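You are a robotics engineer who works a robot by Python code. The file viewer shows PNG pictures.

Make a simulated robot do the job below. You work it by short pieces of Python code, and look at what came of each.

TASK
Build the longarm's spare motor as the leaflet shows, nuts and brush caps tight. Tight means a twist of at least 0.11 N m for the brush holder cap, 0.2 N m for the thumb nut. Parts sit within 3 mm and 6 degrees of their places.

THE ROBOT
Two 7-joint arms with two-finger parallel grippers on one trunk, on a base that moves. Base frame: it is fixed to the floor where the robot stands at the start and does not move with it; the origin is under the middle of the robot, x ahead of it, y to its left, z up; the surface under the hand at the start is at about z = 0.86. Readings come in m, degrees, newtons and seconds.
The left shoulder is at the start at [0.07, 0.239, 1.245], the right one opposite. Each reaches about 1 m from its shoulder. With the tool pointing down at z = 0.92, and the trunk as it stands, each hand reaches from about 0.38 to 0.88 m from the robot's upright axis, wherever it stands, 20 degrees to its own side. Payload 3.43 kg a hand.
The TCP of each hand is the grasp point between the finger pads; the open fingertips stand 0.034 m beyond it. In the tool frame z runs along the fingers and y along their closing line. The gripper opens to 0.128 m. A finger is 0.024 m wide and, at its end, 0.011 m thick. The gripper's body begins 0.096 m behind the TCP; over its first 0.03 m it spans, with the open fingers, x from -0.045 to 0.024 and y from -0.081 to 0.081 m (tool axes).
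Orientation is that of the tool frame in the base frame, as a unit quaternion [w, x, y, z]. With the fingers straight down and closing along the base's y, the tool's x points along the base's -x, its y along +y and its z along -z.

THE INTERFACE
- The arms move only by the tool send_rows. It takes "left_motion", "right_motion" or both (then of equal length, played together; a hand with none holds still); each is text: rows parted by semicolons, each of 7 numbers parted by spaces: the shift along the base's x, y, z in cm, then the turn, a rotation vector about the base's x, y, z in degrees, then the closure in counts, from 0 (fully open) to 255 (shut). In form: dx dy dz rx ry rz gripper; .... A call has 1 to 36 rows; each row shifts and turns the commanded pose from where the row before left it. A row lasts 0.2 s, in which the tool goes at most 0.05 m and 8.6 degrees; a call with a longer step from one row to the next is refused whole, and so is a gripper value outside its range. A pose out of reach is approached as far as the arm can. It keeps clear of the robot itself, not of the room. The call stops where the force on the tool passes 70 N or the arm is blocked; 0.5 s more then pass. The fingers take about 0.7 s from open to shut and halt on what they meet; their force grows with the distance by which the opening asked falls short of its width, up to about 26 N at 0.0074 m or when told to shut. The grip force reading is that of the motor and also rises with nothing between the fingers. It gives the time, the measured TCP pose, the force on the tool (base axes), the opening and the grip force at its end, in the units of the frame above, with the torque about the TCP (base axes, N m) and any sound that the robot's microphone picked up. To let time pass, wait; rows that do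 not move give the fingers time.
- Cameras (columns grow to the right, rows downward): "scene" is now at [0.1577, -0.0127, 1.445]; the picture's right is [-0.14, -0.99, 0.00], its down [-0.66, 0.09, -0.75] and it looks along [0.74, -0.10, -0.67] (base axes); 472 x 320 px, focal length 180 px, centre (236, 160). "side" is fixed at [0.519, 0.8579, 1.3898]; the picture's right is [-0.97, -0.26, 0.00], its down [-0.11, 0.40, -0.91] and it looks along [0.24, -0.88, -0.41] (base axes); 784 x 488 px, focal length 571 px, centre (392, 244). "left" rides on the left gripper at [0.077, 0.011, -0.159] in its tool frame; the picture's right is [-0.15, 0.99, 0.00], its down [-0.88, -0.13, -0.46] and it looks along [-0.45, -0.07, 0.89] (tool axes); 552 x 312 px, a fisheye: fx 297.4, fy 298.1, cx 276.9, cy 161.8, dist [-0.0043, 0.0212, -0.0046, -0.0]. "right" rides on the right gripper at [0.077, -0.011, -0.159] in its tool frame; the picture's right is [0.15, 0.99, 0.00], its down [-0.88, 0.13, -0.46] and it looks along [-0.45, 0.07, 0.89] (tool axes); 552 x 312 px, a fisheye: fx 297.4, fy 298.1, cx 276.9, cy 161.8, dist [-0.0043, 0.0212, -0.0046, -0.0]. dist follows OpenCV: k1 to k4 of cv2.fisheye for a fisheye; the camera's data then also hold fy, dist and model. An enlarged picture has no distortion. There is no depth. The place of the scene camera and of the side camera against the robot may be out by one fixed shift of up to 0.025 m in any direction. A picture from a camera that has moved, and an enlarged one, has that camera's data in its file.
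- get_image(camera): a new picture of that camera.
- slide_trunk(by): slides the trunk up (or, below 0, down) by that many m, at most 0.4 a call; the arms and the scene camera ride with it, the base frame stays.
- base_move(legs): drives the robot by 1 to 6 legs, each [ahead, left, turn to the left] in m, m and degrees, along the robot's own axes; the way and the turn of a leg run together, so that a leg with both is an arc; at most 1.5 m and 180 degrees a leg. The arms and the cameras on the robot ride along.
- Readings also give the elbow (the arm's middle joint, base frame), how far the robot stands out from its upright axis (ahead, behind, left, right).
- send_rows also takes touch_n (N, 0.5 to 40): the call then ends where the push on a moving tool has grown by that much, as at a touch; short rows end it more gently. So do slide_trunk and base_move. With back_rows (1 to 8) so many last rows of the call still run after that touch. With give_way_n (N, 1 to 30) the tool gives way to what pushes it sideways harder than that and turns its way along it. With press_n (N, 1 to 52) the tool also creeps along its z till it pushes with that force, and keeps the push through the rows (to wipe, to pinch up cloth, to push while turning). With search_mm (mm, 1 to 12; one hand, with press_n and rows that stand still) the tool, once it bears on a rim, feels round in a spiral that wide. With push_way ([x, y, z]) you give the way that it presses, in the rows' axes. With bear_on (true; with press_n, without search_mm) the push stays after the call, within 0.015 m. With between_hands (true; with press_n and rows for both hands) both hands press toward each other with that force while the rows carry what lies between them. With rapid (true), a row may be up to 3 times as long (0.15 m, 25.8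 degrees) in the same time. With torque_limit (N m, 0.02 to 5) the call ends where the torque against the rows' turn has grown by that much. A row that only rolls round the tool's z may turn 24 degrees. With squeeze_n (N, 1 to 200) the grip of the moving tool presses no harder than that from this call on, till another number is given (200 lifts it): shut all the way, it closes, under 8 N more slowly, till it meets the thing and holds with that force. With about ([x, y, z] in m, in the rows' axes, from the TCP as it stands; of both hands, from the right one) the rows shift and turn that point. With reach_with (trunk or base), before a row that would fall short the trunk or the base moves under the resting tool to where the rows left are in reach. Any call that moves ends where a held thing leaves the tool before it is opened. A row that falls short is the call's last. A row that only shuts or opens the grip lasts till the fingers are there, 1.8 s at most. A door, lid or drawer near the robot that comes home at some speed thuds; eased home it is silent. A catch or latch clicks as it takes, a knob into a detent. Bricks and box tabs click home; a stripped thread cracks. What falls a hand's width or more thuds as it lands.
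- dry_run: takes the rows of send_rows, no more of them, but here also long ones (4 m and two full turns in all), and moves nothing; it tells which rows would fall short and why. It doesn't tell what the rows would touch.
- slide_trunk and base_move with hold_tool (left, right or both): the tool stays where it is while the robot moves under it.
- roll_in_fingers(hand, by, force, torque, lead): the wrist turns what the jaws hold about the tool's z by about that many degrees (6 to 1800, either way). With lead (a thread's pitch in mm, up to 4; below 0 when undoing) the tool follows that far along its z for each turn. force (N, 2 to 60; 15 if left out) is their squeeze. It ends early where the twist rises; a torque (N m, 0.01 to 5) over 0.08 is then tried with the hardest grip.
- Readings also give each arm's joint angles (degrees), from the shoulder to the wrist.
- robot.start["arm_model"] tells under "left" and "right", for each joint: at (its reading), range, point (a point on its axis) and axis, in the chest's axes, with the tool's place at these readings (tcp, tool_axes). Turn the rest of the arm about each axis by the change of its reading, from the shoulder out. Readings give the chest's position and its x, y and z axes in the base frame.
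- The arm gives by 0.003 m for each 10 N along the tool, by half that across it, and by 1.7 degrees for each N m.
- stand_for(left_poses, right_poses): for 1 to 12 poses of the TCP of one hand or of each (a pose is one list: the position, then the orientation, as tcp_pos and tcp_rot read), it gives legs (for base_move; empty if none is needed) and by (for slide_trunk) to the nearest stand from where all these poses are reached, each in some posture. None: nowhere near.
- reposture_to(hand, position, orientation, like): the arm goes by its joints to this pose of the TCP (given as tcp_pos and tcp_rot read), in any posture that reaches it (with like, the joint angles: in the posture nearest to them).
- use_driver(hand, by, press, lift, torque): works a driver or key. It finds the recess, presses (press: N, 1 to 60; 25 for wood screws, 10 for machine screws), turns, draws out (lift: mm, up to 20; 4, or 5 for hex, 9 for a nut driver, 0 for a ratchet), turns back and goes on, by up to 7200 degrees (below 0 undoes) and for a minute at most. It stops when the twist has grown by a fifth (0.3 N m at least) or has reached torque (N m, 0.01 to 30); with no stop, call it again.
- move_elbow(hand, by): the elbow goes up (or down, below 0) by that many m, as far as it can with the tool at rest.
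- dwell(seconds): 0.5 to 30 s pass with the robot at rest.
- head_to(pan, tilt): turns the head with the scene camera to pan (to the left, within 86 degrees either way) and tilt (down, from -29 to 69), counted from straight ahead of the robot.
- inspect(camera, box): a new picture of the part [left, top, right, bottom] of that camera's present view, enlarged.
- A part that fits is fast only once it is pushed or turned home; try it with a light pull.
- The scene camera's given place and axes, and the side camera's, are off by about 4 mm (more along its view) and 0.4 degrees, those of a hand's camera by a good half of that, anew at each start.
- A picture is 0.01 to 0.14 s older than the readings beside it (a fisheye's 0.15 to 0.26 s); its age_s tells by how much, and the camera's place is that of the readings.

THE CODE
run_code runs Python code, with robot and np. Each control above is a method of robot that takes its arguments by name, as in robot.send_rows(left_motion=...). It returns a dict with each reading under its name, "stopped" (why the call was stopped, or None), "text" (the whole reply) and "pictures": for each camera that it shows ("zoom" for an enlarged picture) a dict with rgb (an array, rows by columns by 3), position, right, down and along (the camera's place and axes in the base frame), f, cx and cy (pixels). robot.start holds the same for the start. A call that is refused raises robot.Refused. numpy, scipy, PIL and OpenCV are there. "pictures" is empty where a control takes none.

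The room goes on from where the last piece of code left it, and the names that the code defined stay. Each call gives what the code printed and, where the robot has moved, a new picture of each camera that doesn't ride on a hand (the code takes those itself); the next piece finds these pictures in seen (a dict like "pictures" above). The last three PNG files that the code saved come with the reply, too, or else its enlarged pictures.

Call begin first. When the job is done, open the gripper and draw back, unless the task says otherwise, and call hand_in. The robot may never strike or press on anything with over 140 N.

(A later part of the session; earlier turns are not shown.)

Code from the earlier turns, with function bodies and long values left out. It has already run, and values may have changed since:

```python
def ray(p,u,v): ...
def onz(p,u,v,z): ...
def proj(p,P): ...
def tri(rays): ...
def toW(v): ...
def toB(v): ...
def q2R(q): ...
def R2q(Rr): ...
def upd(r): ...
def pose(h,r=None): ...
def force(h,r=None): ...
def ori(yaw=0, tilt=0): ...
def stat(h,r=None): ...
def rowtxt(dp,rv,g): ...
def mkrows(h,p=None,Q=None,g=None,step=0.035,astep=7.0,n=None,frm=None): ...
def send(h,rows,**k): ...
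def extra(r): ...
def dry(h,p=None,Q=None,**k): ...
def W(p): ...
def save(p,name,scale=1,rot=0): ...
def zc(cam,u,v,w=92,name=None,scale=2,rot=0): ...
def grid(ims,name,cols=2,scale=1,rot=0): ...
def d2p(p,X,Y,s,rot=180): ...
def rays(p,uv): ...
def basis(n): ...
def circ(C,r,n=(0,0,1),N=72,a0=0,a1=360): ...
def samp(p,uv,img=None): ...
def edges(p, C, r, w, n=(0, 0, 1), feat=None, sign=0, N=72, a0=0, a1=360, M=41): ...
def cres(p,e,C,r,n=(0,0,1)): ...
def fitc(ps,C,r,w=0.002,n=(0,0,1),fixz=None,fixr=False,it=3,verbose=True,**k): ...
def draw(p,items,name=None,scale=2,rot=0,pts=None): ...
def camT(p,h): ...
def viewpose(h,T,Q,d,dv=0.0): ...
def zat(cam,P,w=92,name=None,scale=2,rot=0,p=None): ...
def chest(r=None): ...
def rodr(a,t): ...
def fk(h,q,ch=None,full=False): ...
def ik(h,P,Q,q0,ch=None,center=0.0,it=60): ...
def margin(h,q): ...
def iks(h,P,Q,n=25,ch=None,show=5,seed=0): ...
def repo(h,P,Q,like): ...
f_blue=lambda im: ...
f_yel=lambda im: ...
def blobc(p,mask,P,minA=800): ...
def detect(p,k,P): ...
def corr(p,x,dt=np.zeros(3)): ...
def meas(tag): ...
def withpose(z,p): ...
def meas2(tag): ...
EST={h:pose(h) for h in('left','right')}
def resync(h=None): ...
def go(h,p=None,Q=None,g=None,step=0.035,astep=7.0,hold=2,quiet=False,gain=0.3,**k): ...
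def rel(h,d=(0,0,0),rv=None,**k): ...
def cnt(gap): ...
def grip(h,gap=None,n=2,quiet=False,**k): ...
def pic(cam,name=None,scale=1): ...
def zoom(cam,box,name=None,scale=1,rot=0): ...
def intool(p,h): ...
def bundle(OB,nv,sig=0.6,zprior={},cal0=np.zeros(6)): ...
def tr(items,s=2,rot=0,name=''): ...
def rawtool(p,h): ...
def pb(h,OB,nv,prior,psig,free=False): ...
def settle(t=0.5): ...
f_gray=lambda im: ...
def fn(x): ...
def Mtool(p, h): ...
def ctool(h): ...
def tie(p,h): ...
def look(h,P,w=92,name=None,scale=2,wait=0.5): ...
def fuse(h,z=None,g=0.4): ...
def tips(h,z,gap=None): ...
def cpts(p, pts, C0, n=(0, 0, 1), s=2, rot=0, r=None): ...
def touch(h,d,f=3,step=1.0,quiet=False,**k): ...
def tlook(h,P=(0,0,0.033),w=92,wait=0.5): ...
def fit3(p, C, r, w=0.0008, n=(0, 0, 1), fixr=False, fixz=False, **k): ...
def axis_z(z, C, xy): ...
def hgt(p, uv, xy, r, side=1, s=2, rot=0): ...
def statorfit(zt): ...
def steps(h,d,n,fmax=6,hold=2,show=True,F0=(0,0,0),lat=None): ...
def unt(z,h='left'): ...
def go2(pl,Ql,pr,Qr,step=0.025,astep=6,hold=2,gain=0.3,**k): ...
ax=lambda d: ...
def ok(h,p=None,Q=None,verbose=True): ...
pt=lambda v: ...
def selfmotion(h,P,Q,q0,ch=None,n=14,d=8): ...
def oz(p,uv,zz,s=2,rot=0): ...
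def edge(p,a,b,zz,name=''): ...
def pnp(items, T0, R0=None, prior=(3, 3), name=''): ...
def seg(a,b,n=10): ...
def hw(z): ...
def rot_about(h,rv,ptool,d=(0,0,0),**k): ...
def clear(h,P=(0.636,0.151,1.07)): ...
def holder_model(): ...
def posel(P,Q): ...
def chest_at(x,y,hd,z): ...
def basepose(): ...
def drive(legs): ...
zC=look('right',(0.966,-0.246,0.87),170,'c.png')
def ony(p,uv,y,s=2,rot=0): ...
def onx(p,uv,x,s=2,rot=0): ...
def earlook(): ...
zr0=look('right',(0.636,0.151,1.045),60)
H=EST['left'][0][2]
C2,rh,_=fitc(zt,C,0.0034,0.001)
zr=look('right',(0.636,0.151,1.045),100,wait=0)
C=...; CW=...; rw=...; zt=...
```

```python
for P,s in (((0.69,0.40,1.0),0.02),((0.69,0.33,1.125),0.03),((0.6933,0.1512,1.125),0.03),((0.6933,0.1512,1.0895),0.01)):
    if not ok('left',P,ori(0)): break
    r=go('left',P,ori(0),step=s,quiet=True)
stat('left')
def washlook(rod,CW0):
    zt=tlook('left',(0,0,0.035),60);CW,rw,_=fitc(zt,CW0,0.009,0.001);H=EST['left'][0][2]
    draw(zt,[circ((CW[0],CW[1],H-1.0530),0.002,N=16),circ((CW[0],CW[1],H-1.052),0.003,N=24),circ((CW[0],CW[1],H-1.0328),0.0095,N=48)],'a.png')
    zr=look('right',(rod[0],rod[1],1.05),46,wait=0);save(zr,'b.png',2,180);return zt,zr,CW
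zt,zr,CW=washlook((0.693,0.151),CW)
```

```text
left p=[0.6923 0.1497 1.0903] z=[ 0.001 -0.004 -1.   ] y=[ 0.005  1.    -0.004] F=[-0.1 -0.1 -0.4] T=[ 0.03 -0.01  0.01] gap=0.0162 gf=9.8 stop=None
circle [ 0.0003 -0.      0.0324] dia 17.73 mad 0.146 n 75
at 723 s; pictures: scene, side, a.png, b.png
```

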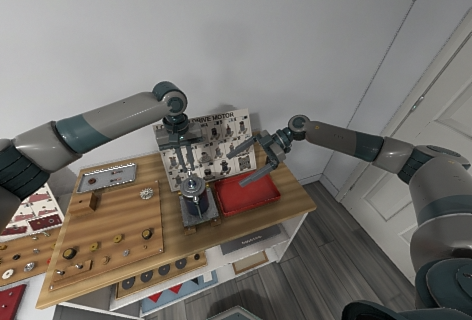

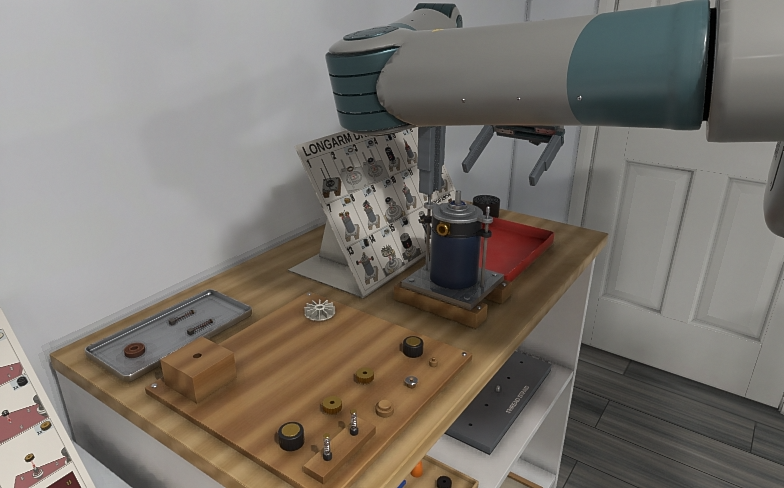

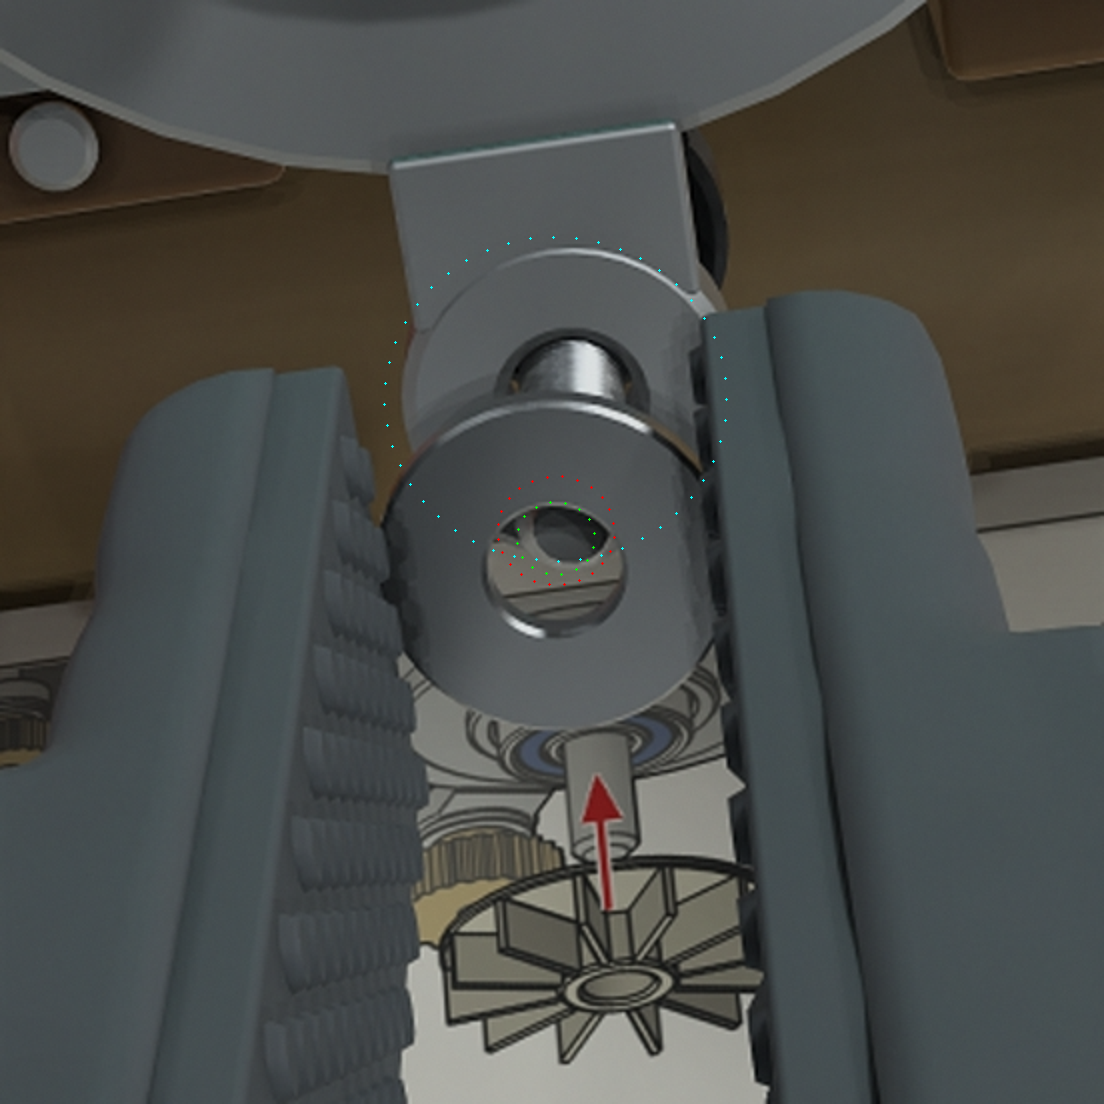

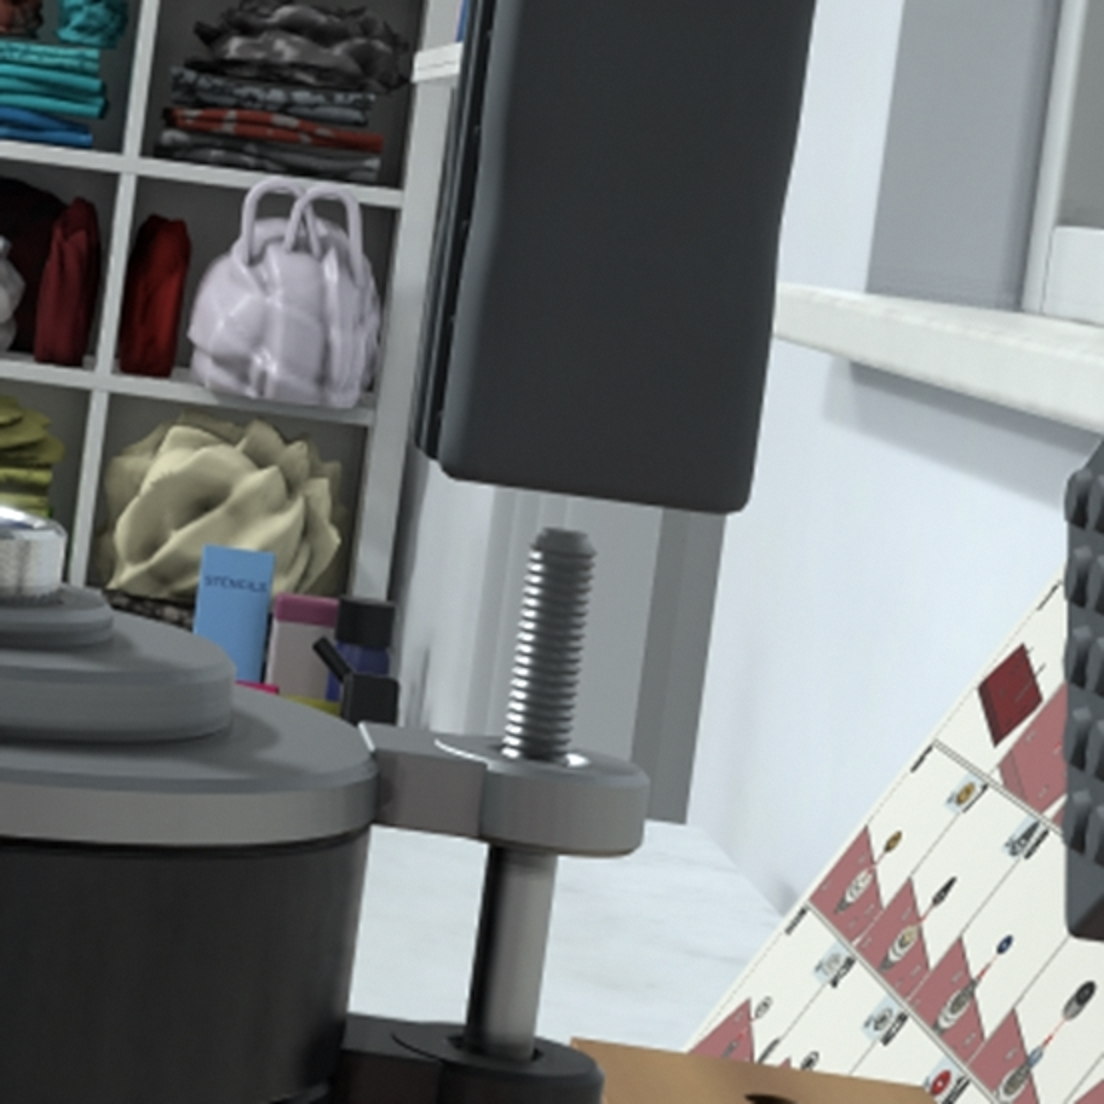

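```python
rel('left',(0.1,0.75,-1.5),quiet=True,gain=0)
o=steps('left',(0,0,-1.0),6,fmax=1.5,lat=1.5)
zt=tlook('left',(0,0,0.035),60);save(zt,'a.png',2)
```

```text
0 cmd [ 693.1  151.5 1087.2] meas [ 691.9  151.7 1088.6] F [ 0.2 -0.   0. ] T [ 0.05 -0.03  0.  ]  
1 cmd [ 693.1  151.5 1086.2] meas [ 693.8  152.4 1086.8] F [ 0.4  0.  -0.2] T [0.05 0.02 0.02]  
2 cmd [ 693.1  151.5 1085.2] meas [ 693.6  152.2 1085.2] F [-0.1  0.2 -0. ] T [ 0.02 -0.02  0.  ]  
3 cmd [ 693.1  151.5 1084.2] meas [ 693.8  152.3 1085.7] F [ 0.   0.4 -0.4] T [ 0.02 -0.02  0.03]  
4 cmd [ 693.1  151.5 1083.2] meas [ 693.7  150.9 1083.5] F [-0.3 -0.6 -0. ] T [-0.06 -0.02 -0.03]  
5 cmd [ 693.1  151.5 1082.2] meas [ 692.1  151.1 1083.5] F [ 0.2 -0.2 -0.3] T [0.02 0.02 0.01]
at 728 s; pictures: scene, side, a.png
```

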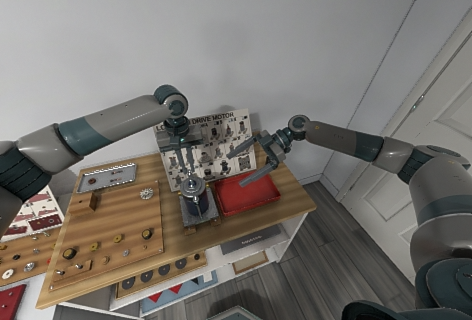

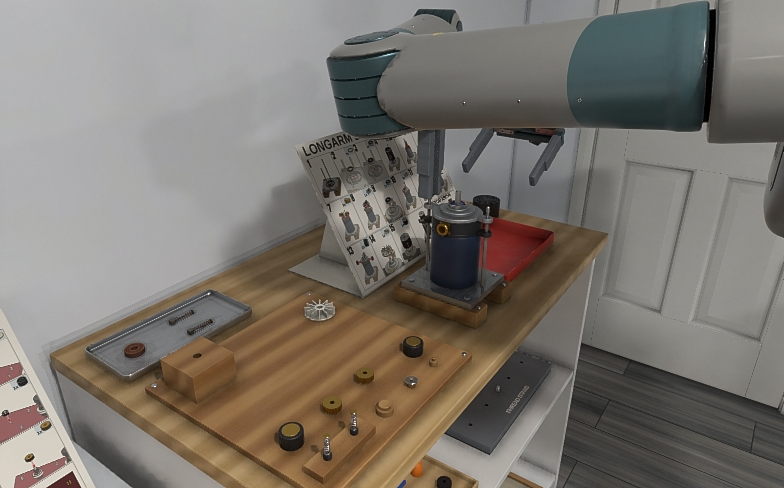

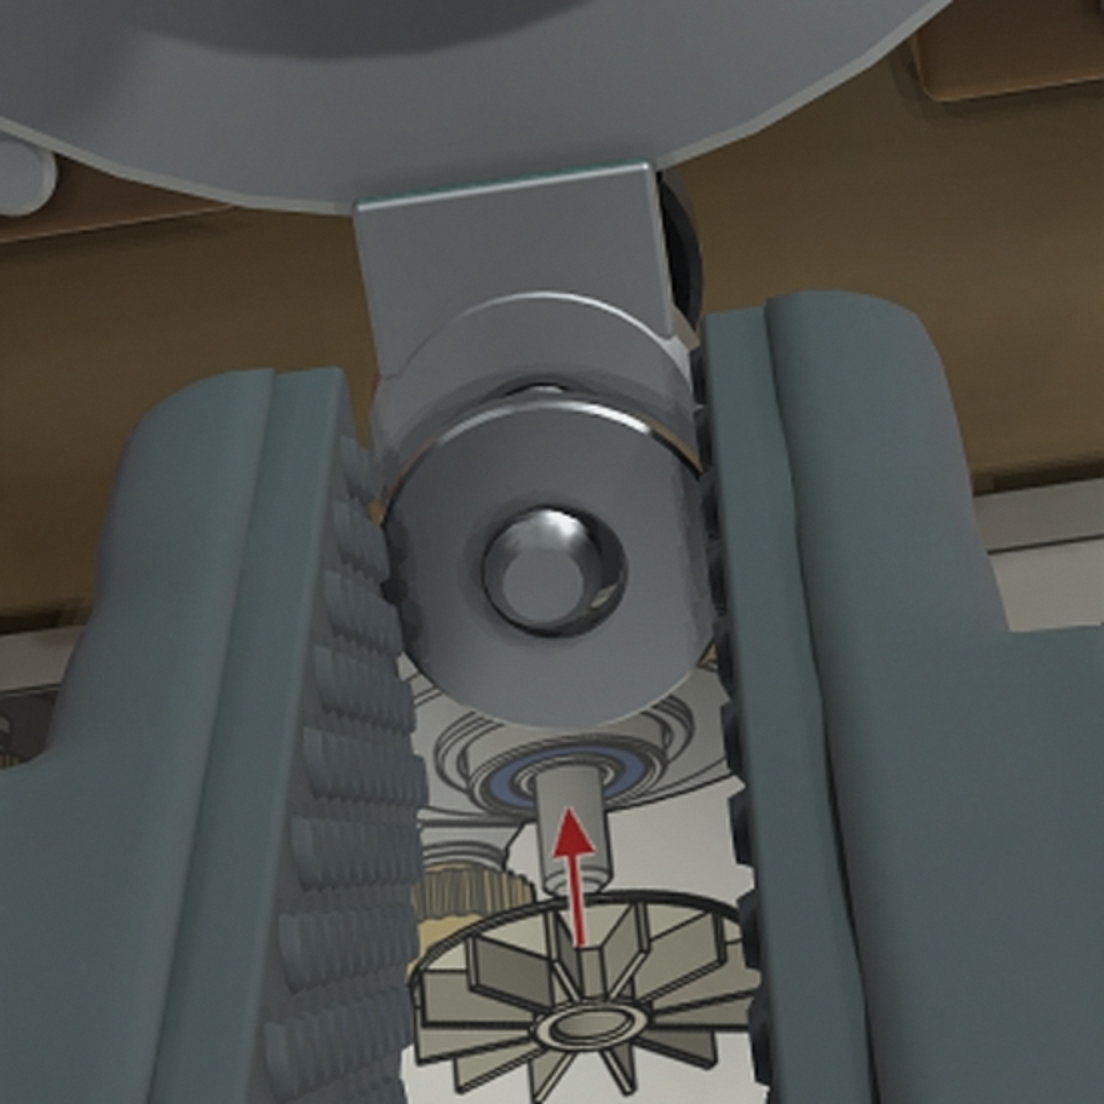

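```python
rel('left',(0,-0.4,0),quiet=True,gain=0)
o=steps('left',(0,0,-2.7),5,fmax=1.5,lat=1.5)
if len(o)==5: o=steps('left',(0,0,-0.7),6,fmax=1.3,lat=2)
zt=tlook('left',(0,0,0.035),60);save(zt,'a.png',2)
if EST['left'][0][2]<1.069:
    grip('left',0.026,n=5)
    rel('left',(0,0,30),step=0.006,quiet=True)
    zr=look('right',(0.693,0.151,1.04),46);save(zr,'b.png',2,180)
    zt=tlook('left',(0,0,0.06),60,wait=0);save(zt,'c.png',2)
```

```text
0 cmd [ 693.1  151.1 1079.5] meas [ 693.2  151.  1079.5] F [-0.1  0.1 -0.2] T [-0.01 -0.    0.  ]  
1 cmd [ 693.1  151.1 1076.8] meas [ 692.6  151.4 1077.2] F [-0.   0.1  0.1] T [-0.01 -0.01 -0.03]  
2 cmd [ 693.1  151.1 1074.1] meas [ 692.4  150.6 1074.5] F [0.1 0.  0. ] T [ 0.02 -0.02  0.02]  
3 cmd [ 693.1  151.1 1071.4] meas [ 692.5  151.1 1072.3] F [-0.1  0.1  0.5] T [-0.06 -0.02  0.01]  
4 cmd [ 693.1  151.1 1068.7] meas [ 692.1  150.6 1068.6] F [ 0.3  0.  -0.4] T [-0.05  0.02  0.01]  
0 cmd [ 693.1  151.1 1068. ] meas [ 692.8  151.  1069. ] F [ 0.1 -0.1 -0.2] T [0.02 0.02 0.  ]  
1 cmd [ 693.1  151.1 1067.3] meas [ 692.2  151.3 1068.1] F [-0.1 -0.4 -0.3] T [ 0.01  0.01 -0.02]  
2 cmd [ 693.1  151.1 1066.6] meas [ 692.8  150.2 1068.4] F [-0.1 -0.   1.6] T [-0.02  0.02  0.01]  
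  >> left joints allow a turn about the tool's z of: [240.0, -100.0]
left p=[0.6931 0.1511 1.0666] z=[ 0.001  0.006 -1.   ] y=[0.005 1.    0.006] F=[-0.   0.1  0.6] T=[ 0.05 -0.01  0.01] gap=0.0262 gf=0.0 stop=None
at 739 s; pictures: scene, side, a.png, b.png, c.png
```

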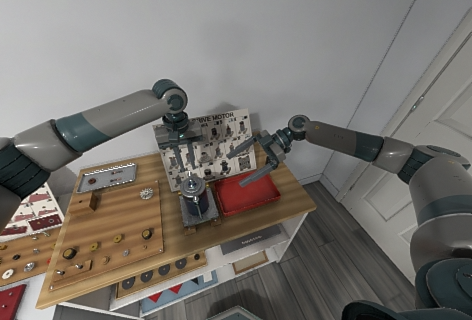

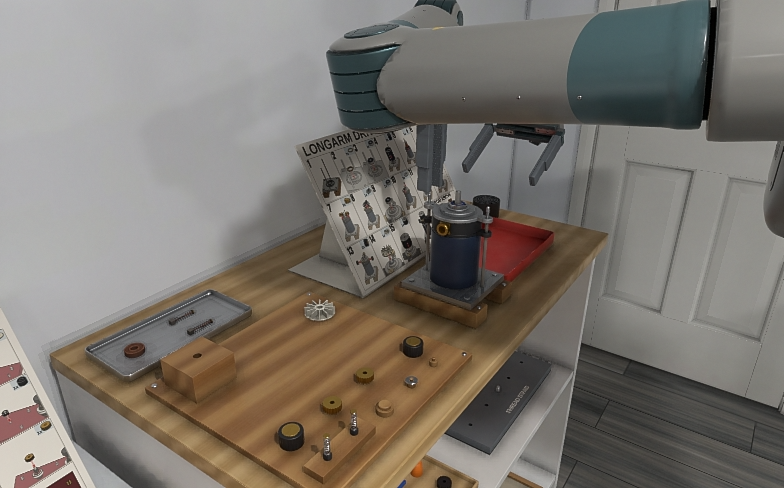

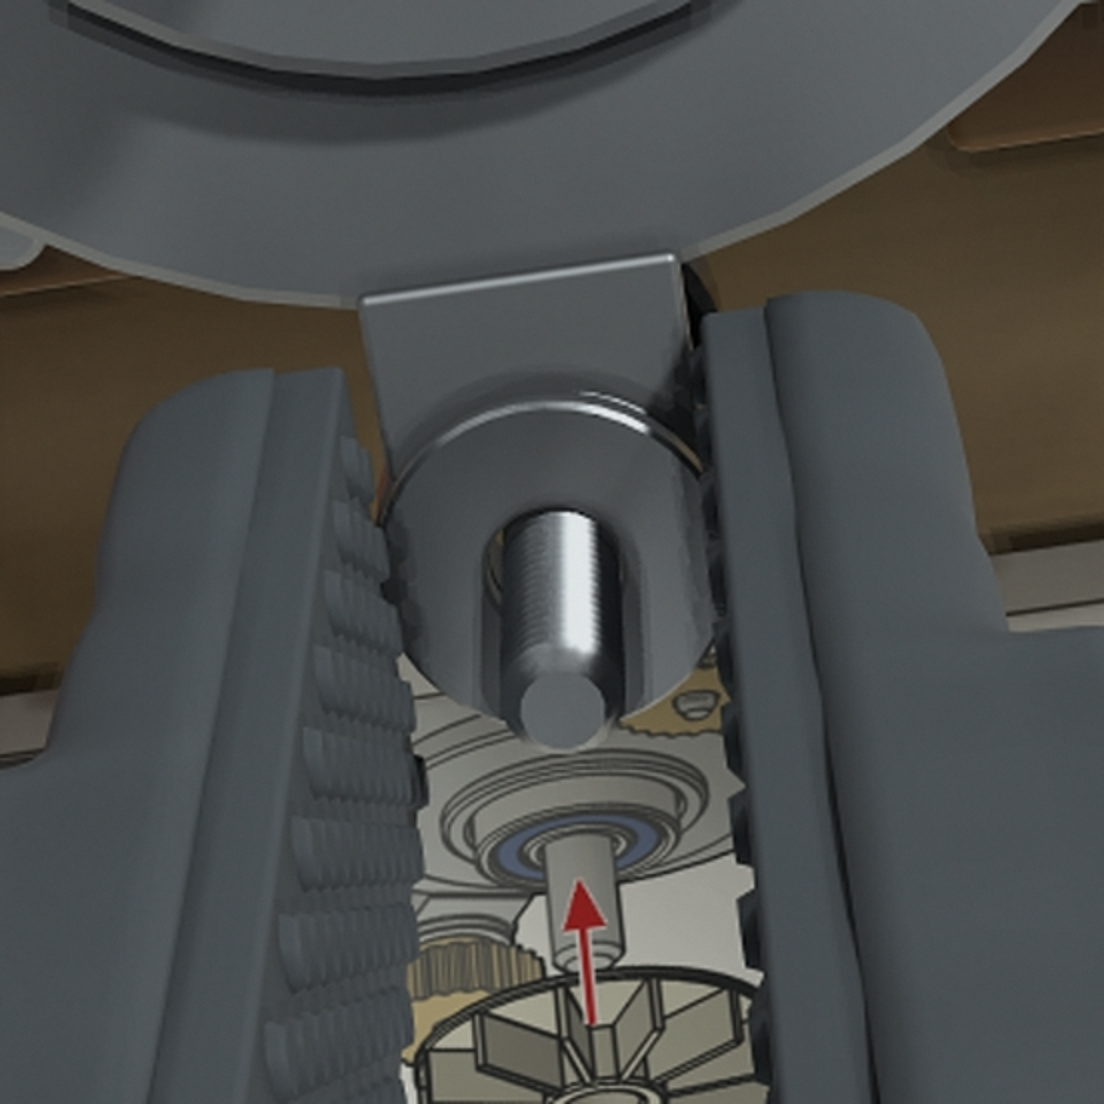

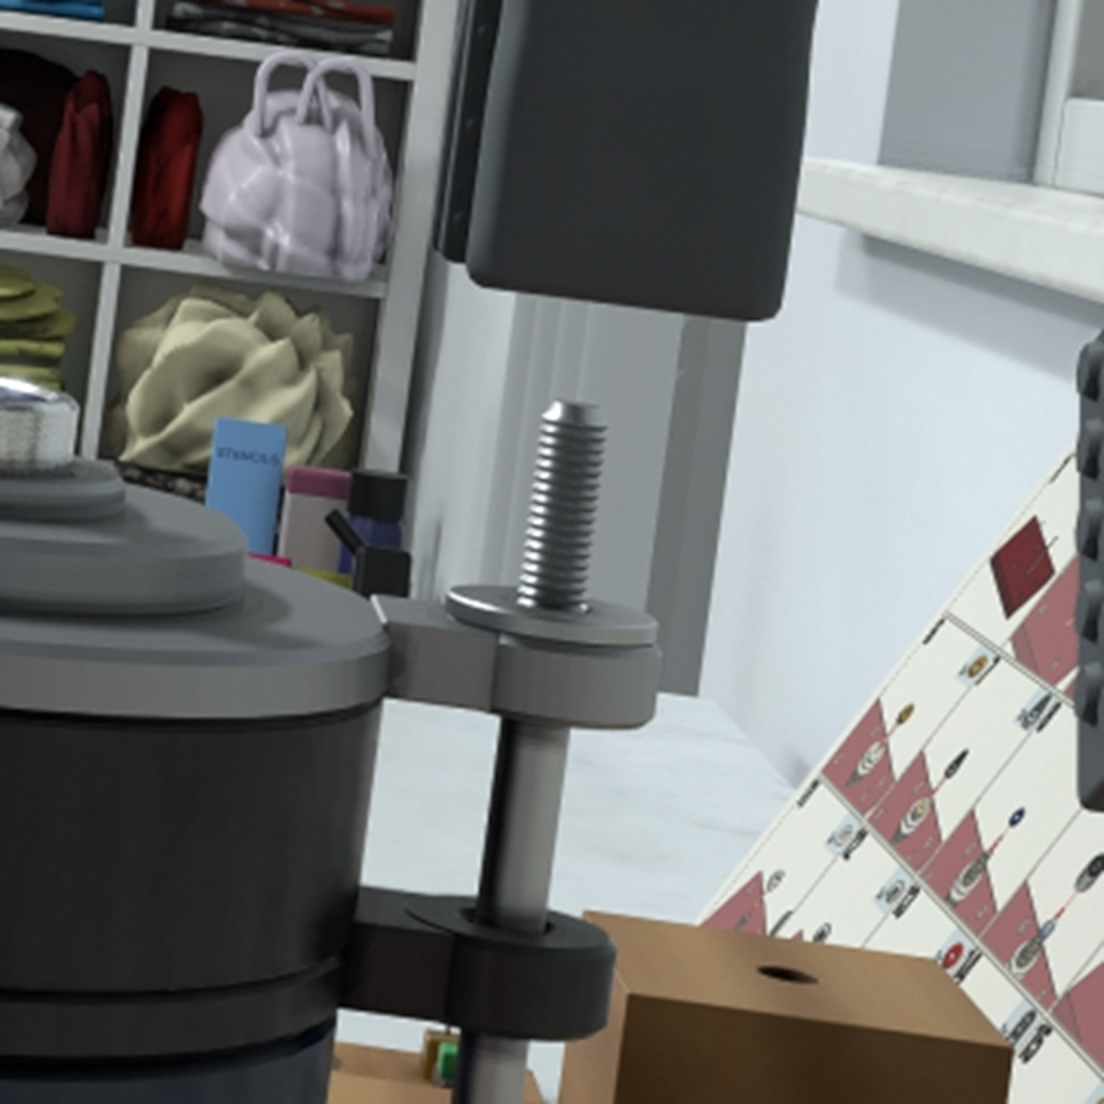

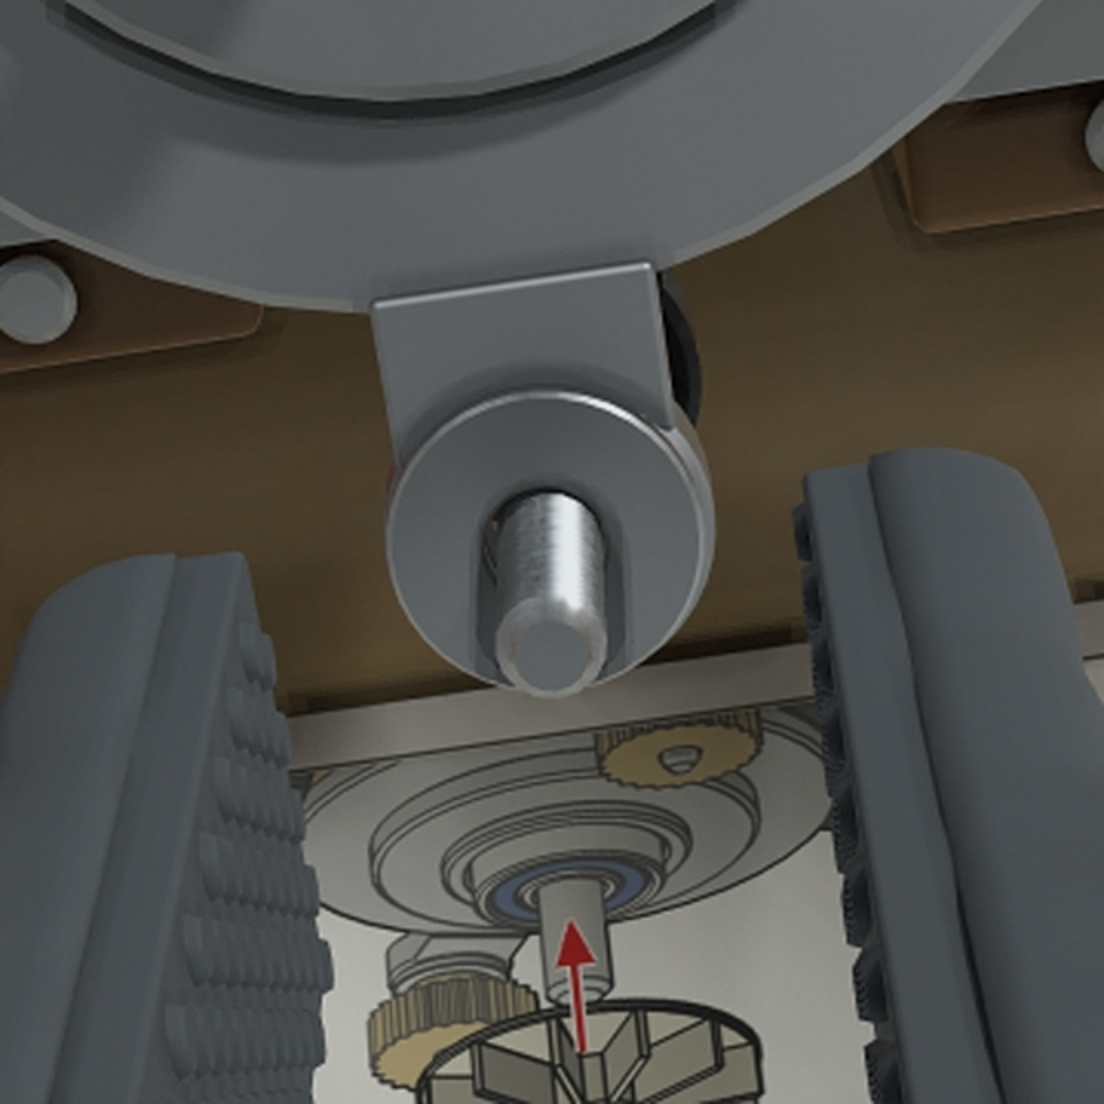

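```python
for P,Q,s in (((0.69,0.17,1.13),ori(0),0.02),((0.62,0.36,1.12),ori(0),0.03),((0.565,0.42,0.98),ori(0),0.03)):
    if not ok('left',P,Q): break
    r=go('left',P,Q,step=s,quiet=True,g=cnt(0.06))
zA=look('left',(0.551,0.420,0.882),60,'a.png');pic('left','c.png',2)
P=(0.535,0.42,0.955)
if ok('left',P,ori(0,35)): go('left',P,ori(0,35),quiet=True)
stat('left');clear('left')
zB=look('left',(0.551,0.420,0.882),60,'b.png')
```

```text
left p=[0.5345 0.4192 0.9553] z=[ 0.575  0.    -0.818] y=[0.001 1.    0.001] F=[ 0.6 -0.  -0.1] T=[-0.    0.01  0.03] gap=0.0603 gf=0.0 stop=None
left q [51.3, 53.7, -89.4, 142.4, 16.6, -88.9, 89.5] elbow [0.363 0.755 1.173] link distances [0.611 0.369]
at 748 s; pictures: scene, side, a.png, c.png, b.png
```

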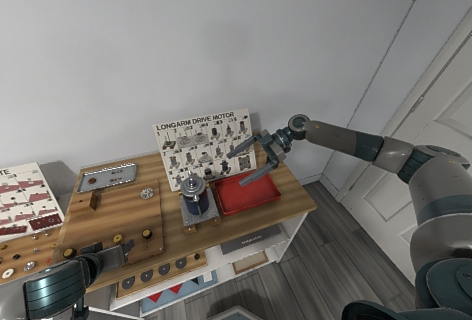

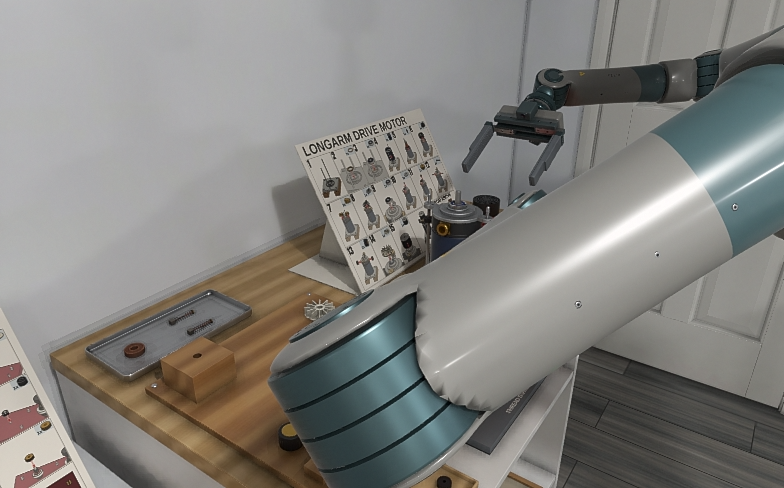

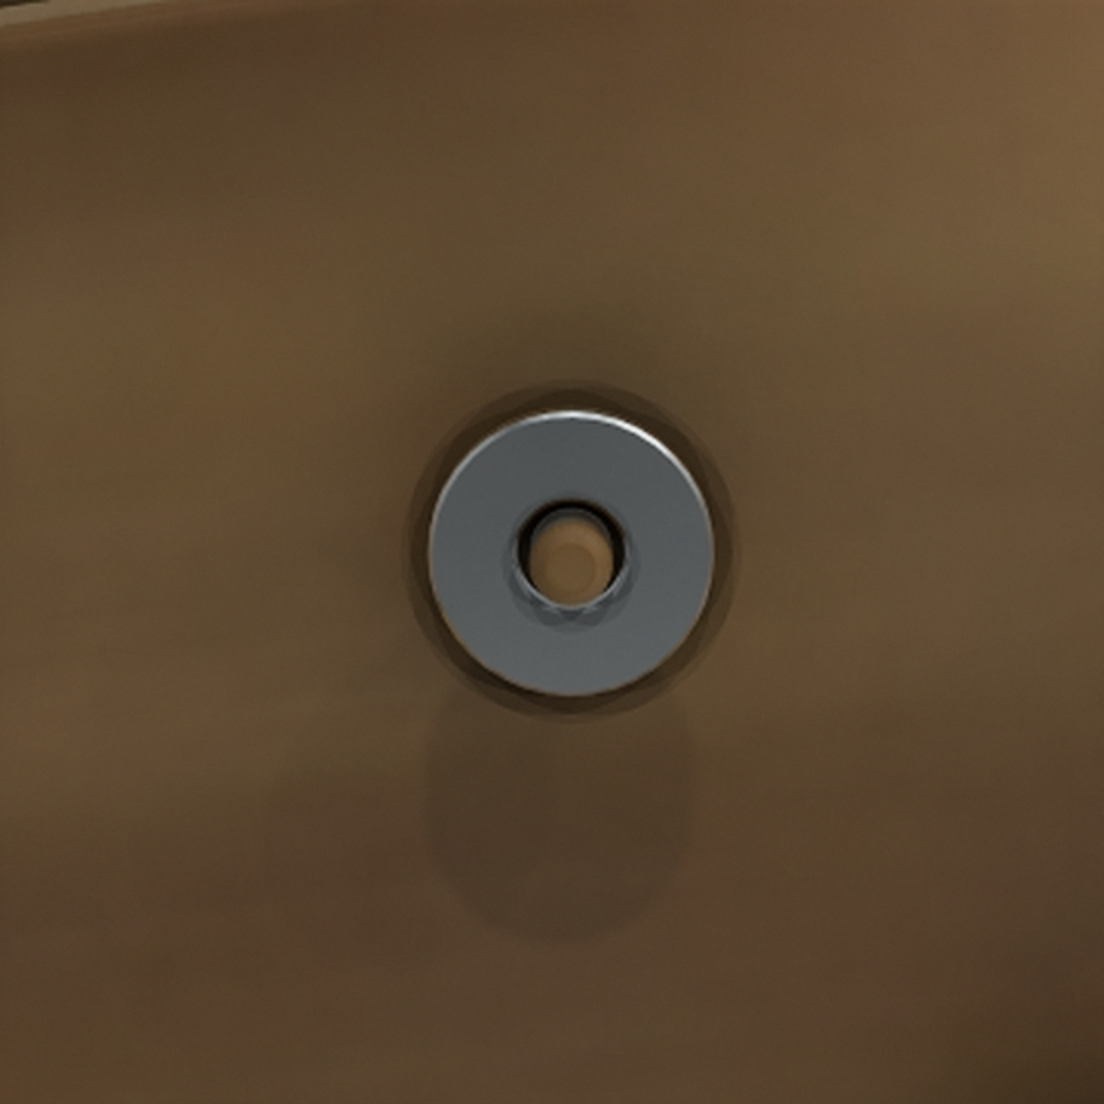

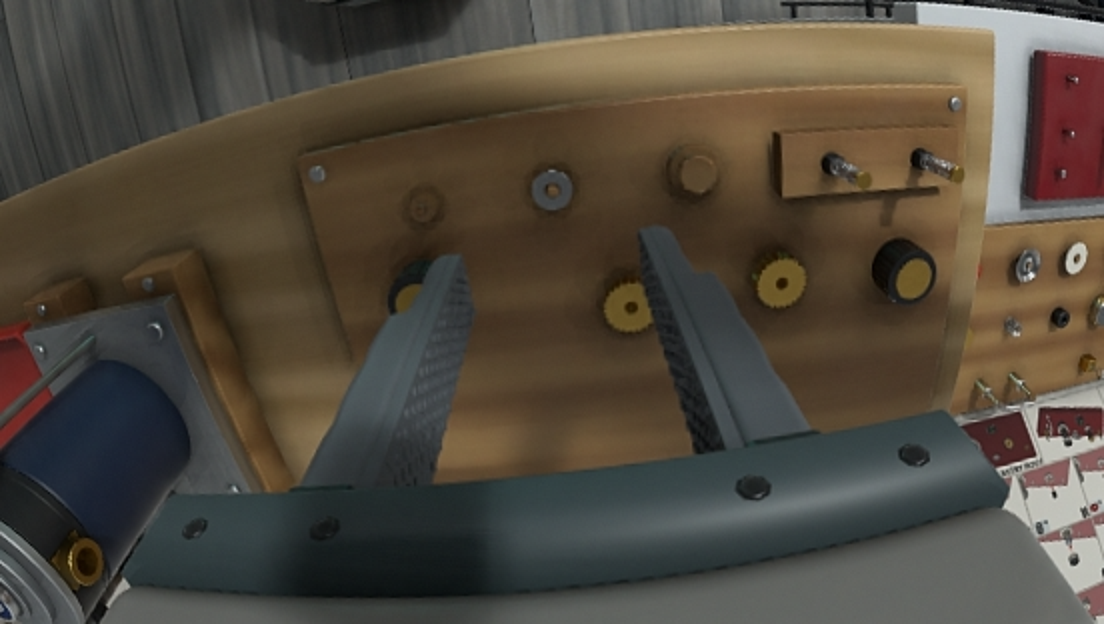

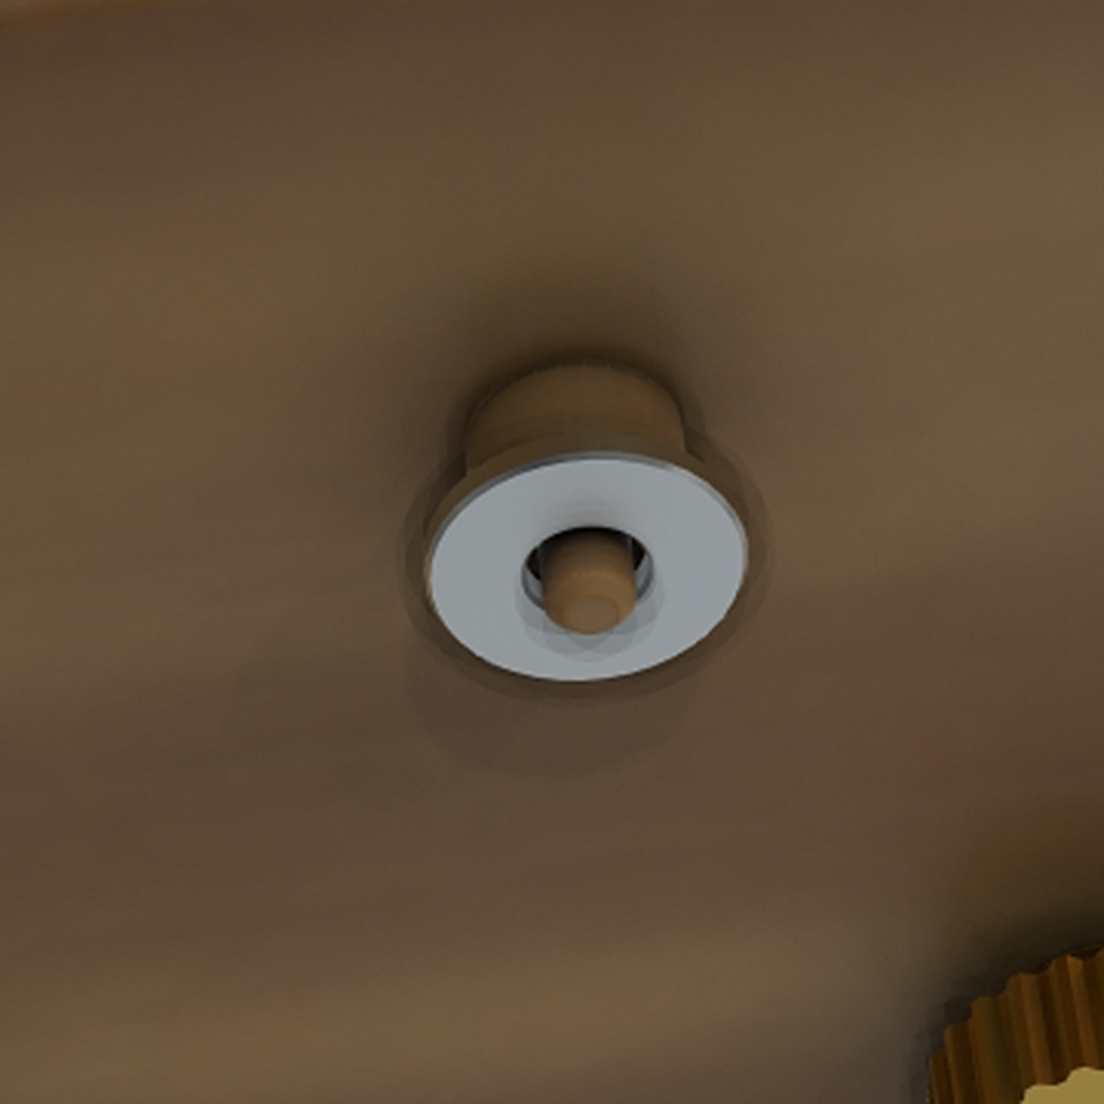

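```python
W2,rw,_=fitc([zA,zB],(0.551,0.4212,0.882),0.0089,0.0015)
zN=look('left',(0.612,0.451,0.882),70,'b.png',wait=0)
for P,Q,s in (((0.551,0.4212,0.96),ori(0),0.02),((W2[0],W2[1],W2[2]+0.042),ori(0),0.012)):
    if not ok('left',P,Q): break
    r=go('left',P,Q,step=s,quiet=True,g=cnt(0.027))
stat('left')
zt=tlook('left',(0,0,0.04),70);H=EST['left'][0][2]
C,rw,_=fitc(zt,(0,0,H-W2[2]),0.0089,0.002)
draw(zt,[circ(C,rw),*tips('left',zt)],'a.png');
```

```text
circle [0.5508 0.4215 0.8829] dia 17.27 mad 0.053 n 136
left p=[0.5507 0.4219 0.9239] z=[ 0.003 -0.004 -1.   ] y=[-0.001  1.    -0.004] F=[ 0.3  0.5 -0.8] T=[ 0.   -0.01  0.01] gap=0.0276 gf=0.0 stop=None
circle [ 0.0003 -0.0006  0.0417] dia 17.77 mad 0.026 n 76
at 751 s; pictures: scene, side, b.png, a.png
```

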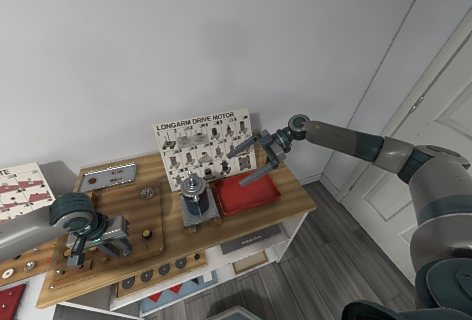

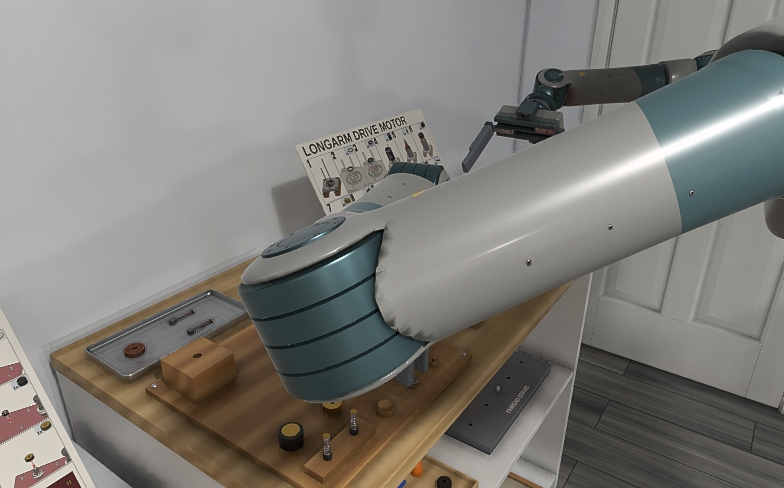

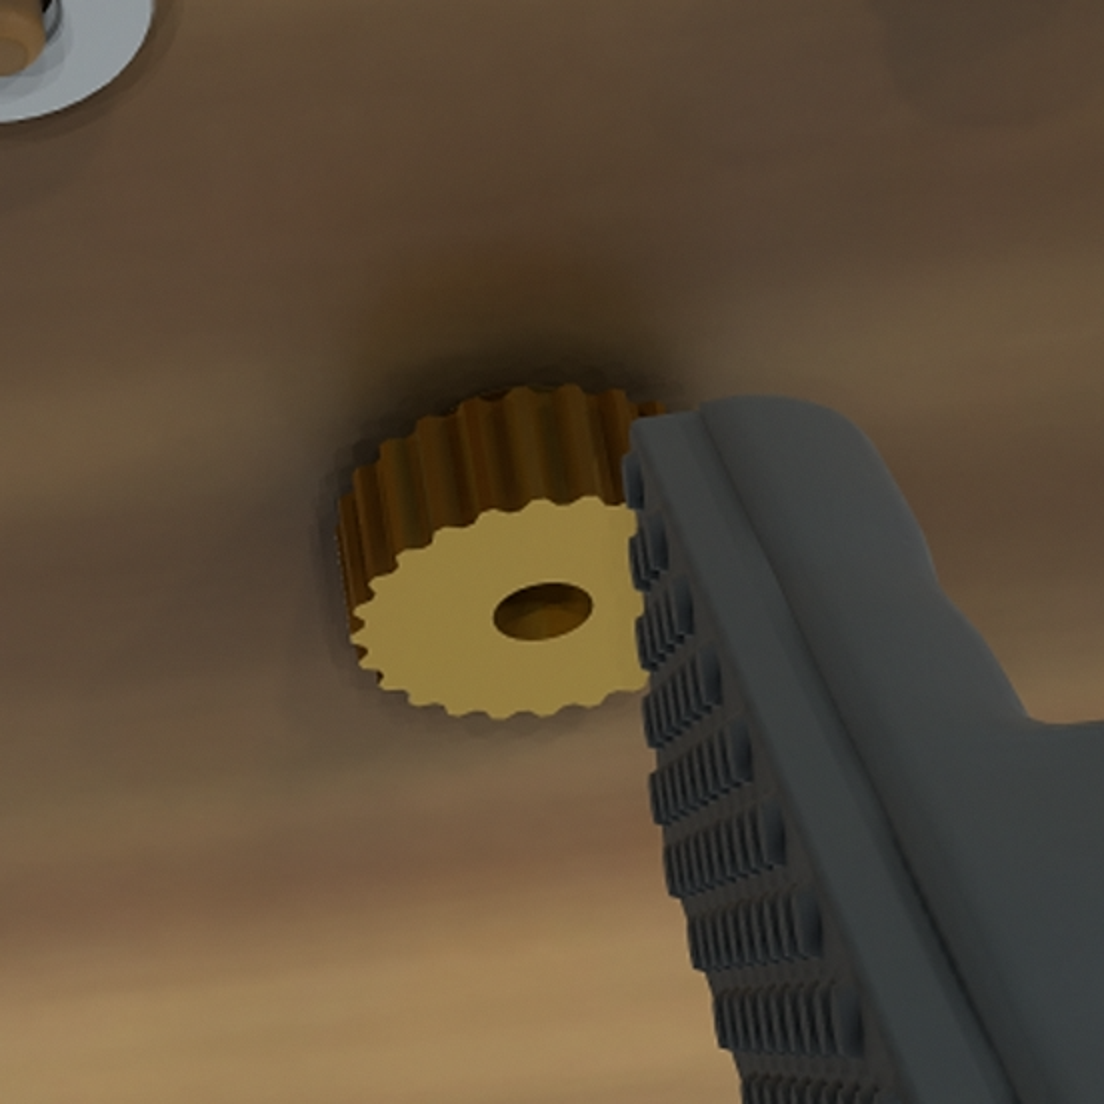

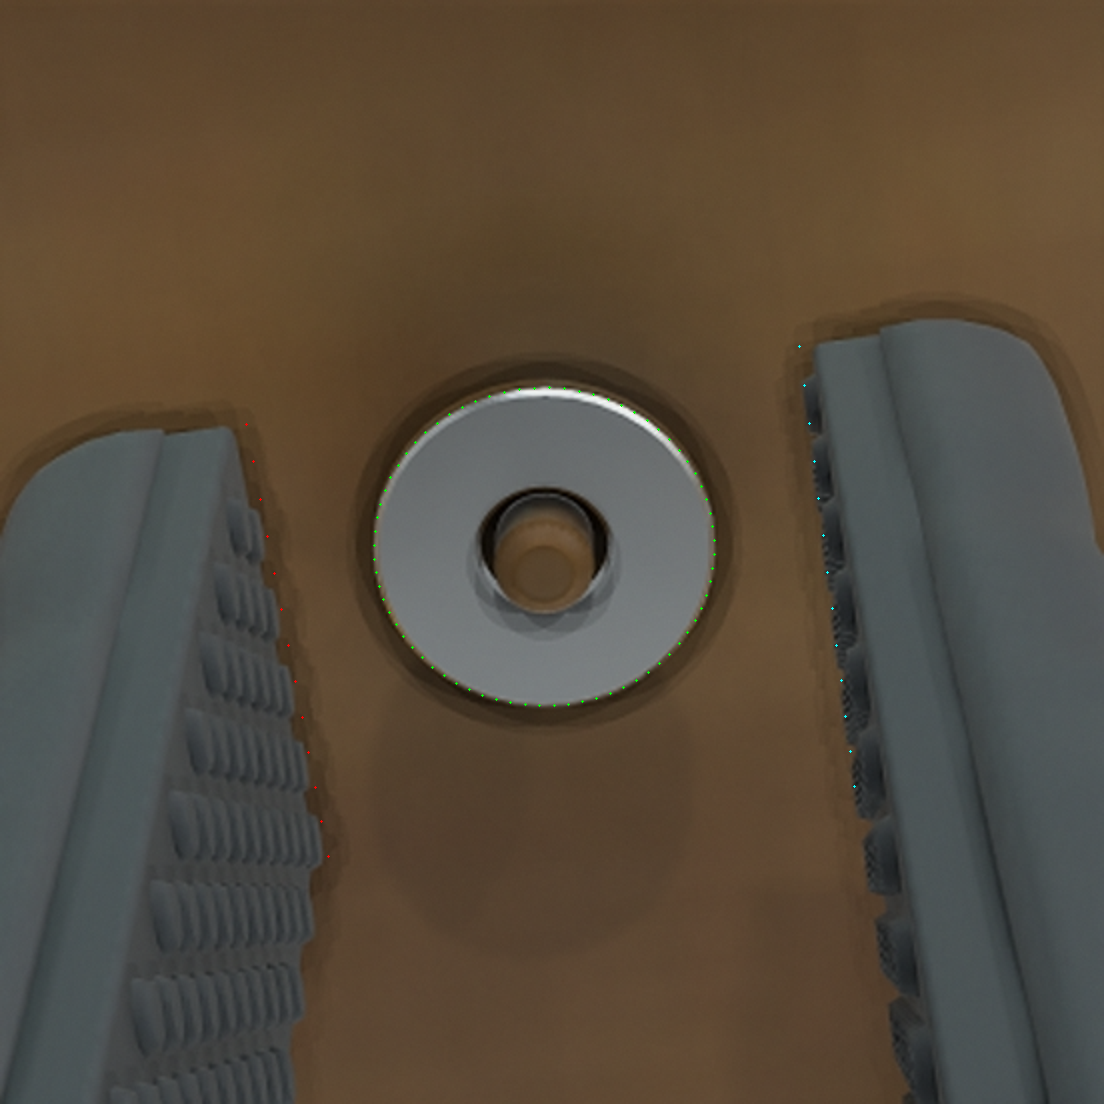

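```python
p=EST['left'][0];go('left',(p[0],p[1]-0.0006,0.9128),ori(0),step=0.004,quiet=True)
zt=tlook('left',(0,0,0.033),70);stat('left')
C,rw,_=fitc(zt,(0,0,0.031),0.0089,0.002);C3,_,_=fitc(zt,C,0.00892,0.001,fixr=True)
if abs(C[1])>0.0006: rel('left',(0,C[1]*1e3,0),quiet=True,gain=0)
grip('left',None,n=7,squeeze_n=10)
rel('left',(0,0,14),step=0.002)
zt=tlook('left',(0,0,0.033),70);CW,rw,_=fitc(zt,C3,0.009,0.002);fit3(zt,CW,0.009,fixz=True)
draw(zt,[circ(CW,rw),*tips('left',zt)],'a.png');
```

```text
left p=[0.551  0.4209 0.9119] z=[ 0.005 -0.003 -1.   ] y=[-0.001  1.    -0.003] F=[-0.   0.3 -0.3] T=[0.02 0.04 0.04] gap=0.0276 gf=0.0 stop=None
circle [ 0.0003 -0.0002  0.031 ] dia 17.89 mad 0.027 n 76
circle [ 0.0004 -0.0001  0.0305] dia 17.84 mad 0.027 n 76
  >> left joints allow a turn about the tool's z of: [250.0, -120.0]
left p=[0.5511 0.4209 0.912 ] z=[-0.002 -0.    -1.   ] y=[-0.001  1.    -0.   ] F=[0.1 0.  1. ] T=[ 0.01 -0.02 -0.04] gap=0.0171 gf=10.4 stop=None
  >> left joints allow a turn about the tool's z of: [250.0, -120.0]
left p=[0.5497 0.4211 0.9286] z=[-0.002 -0.    -1.   ] y=[-0.001  1.    -0.   ] F=[-0.2 -0.3  0.2] T=[-0.04  0.03 -0.01] gap=0.0171 gf=9.9 stop=None
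     err [-1.1  0.1  1.9] [0.04 0.16 0.05]
circle [0.0004 0.     0.0305] dia 17.87 mad 0.047 n 72
fit3 [ 0.38 -0.02 30.51] dia 17.91 n [0.008 0.013 1.   ] mad 0.033
at 758 s; pictures: scene, side, a.png
```

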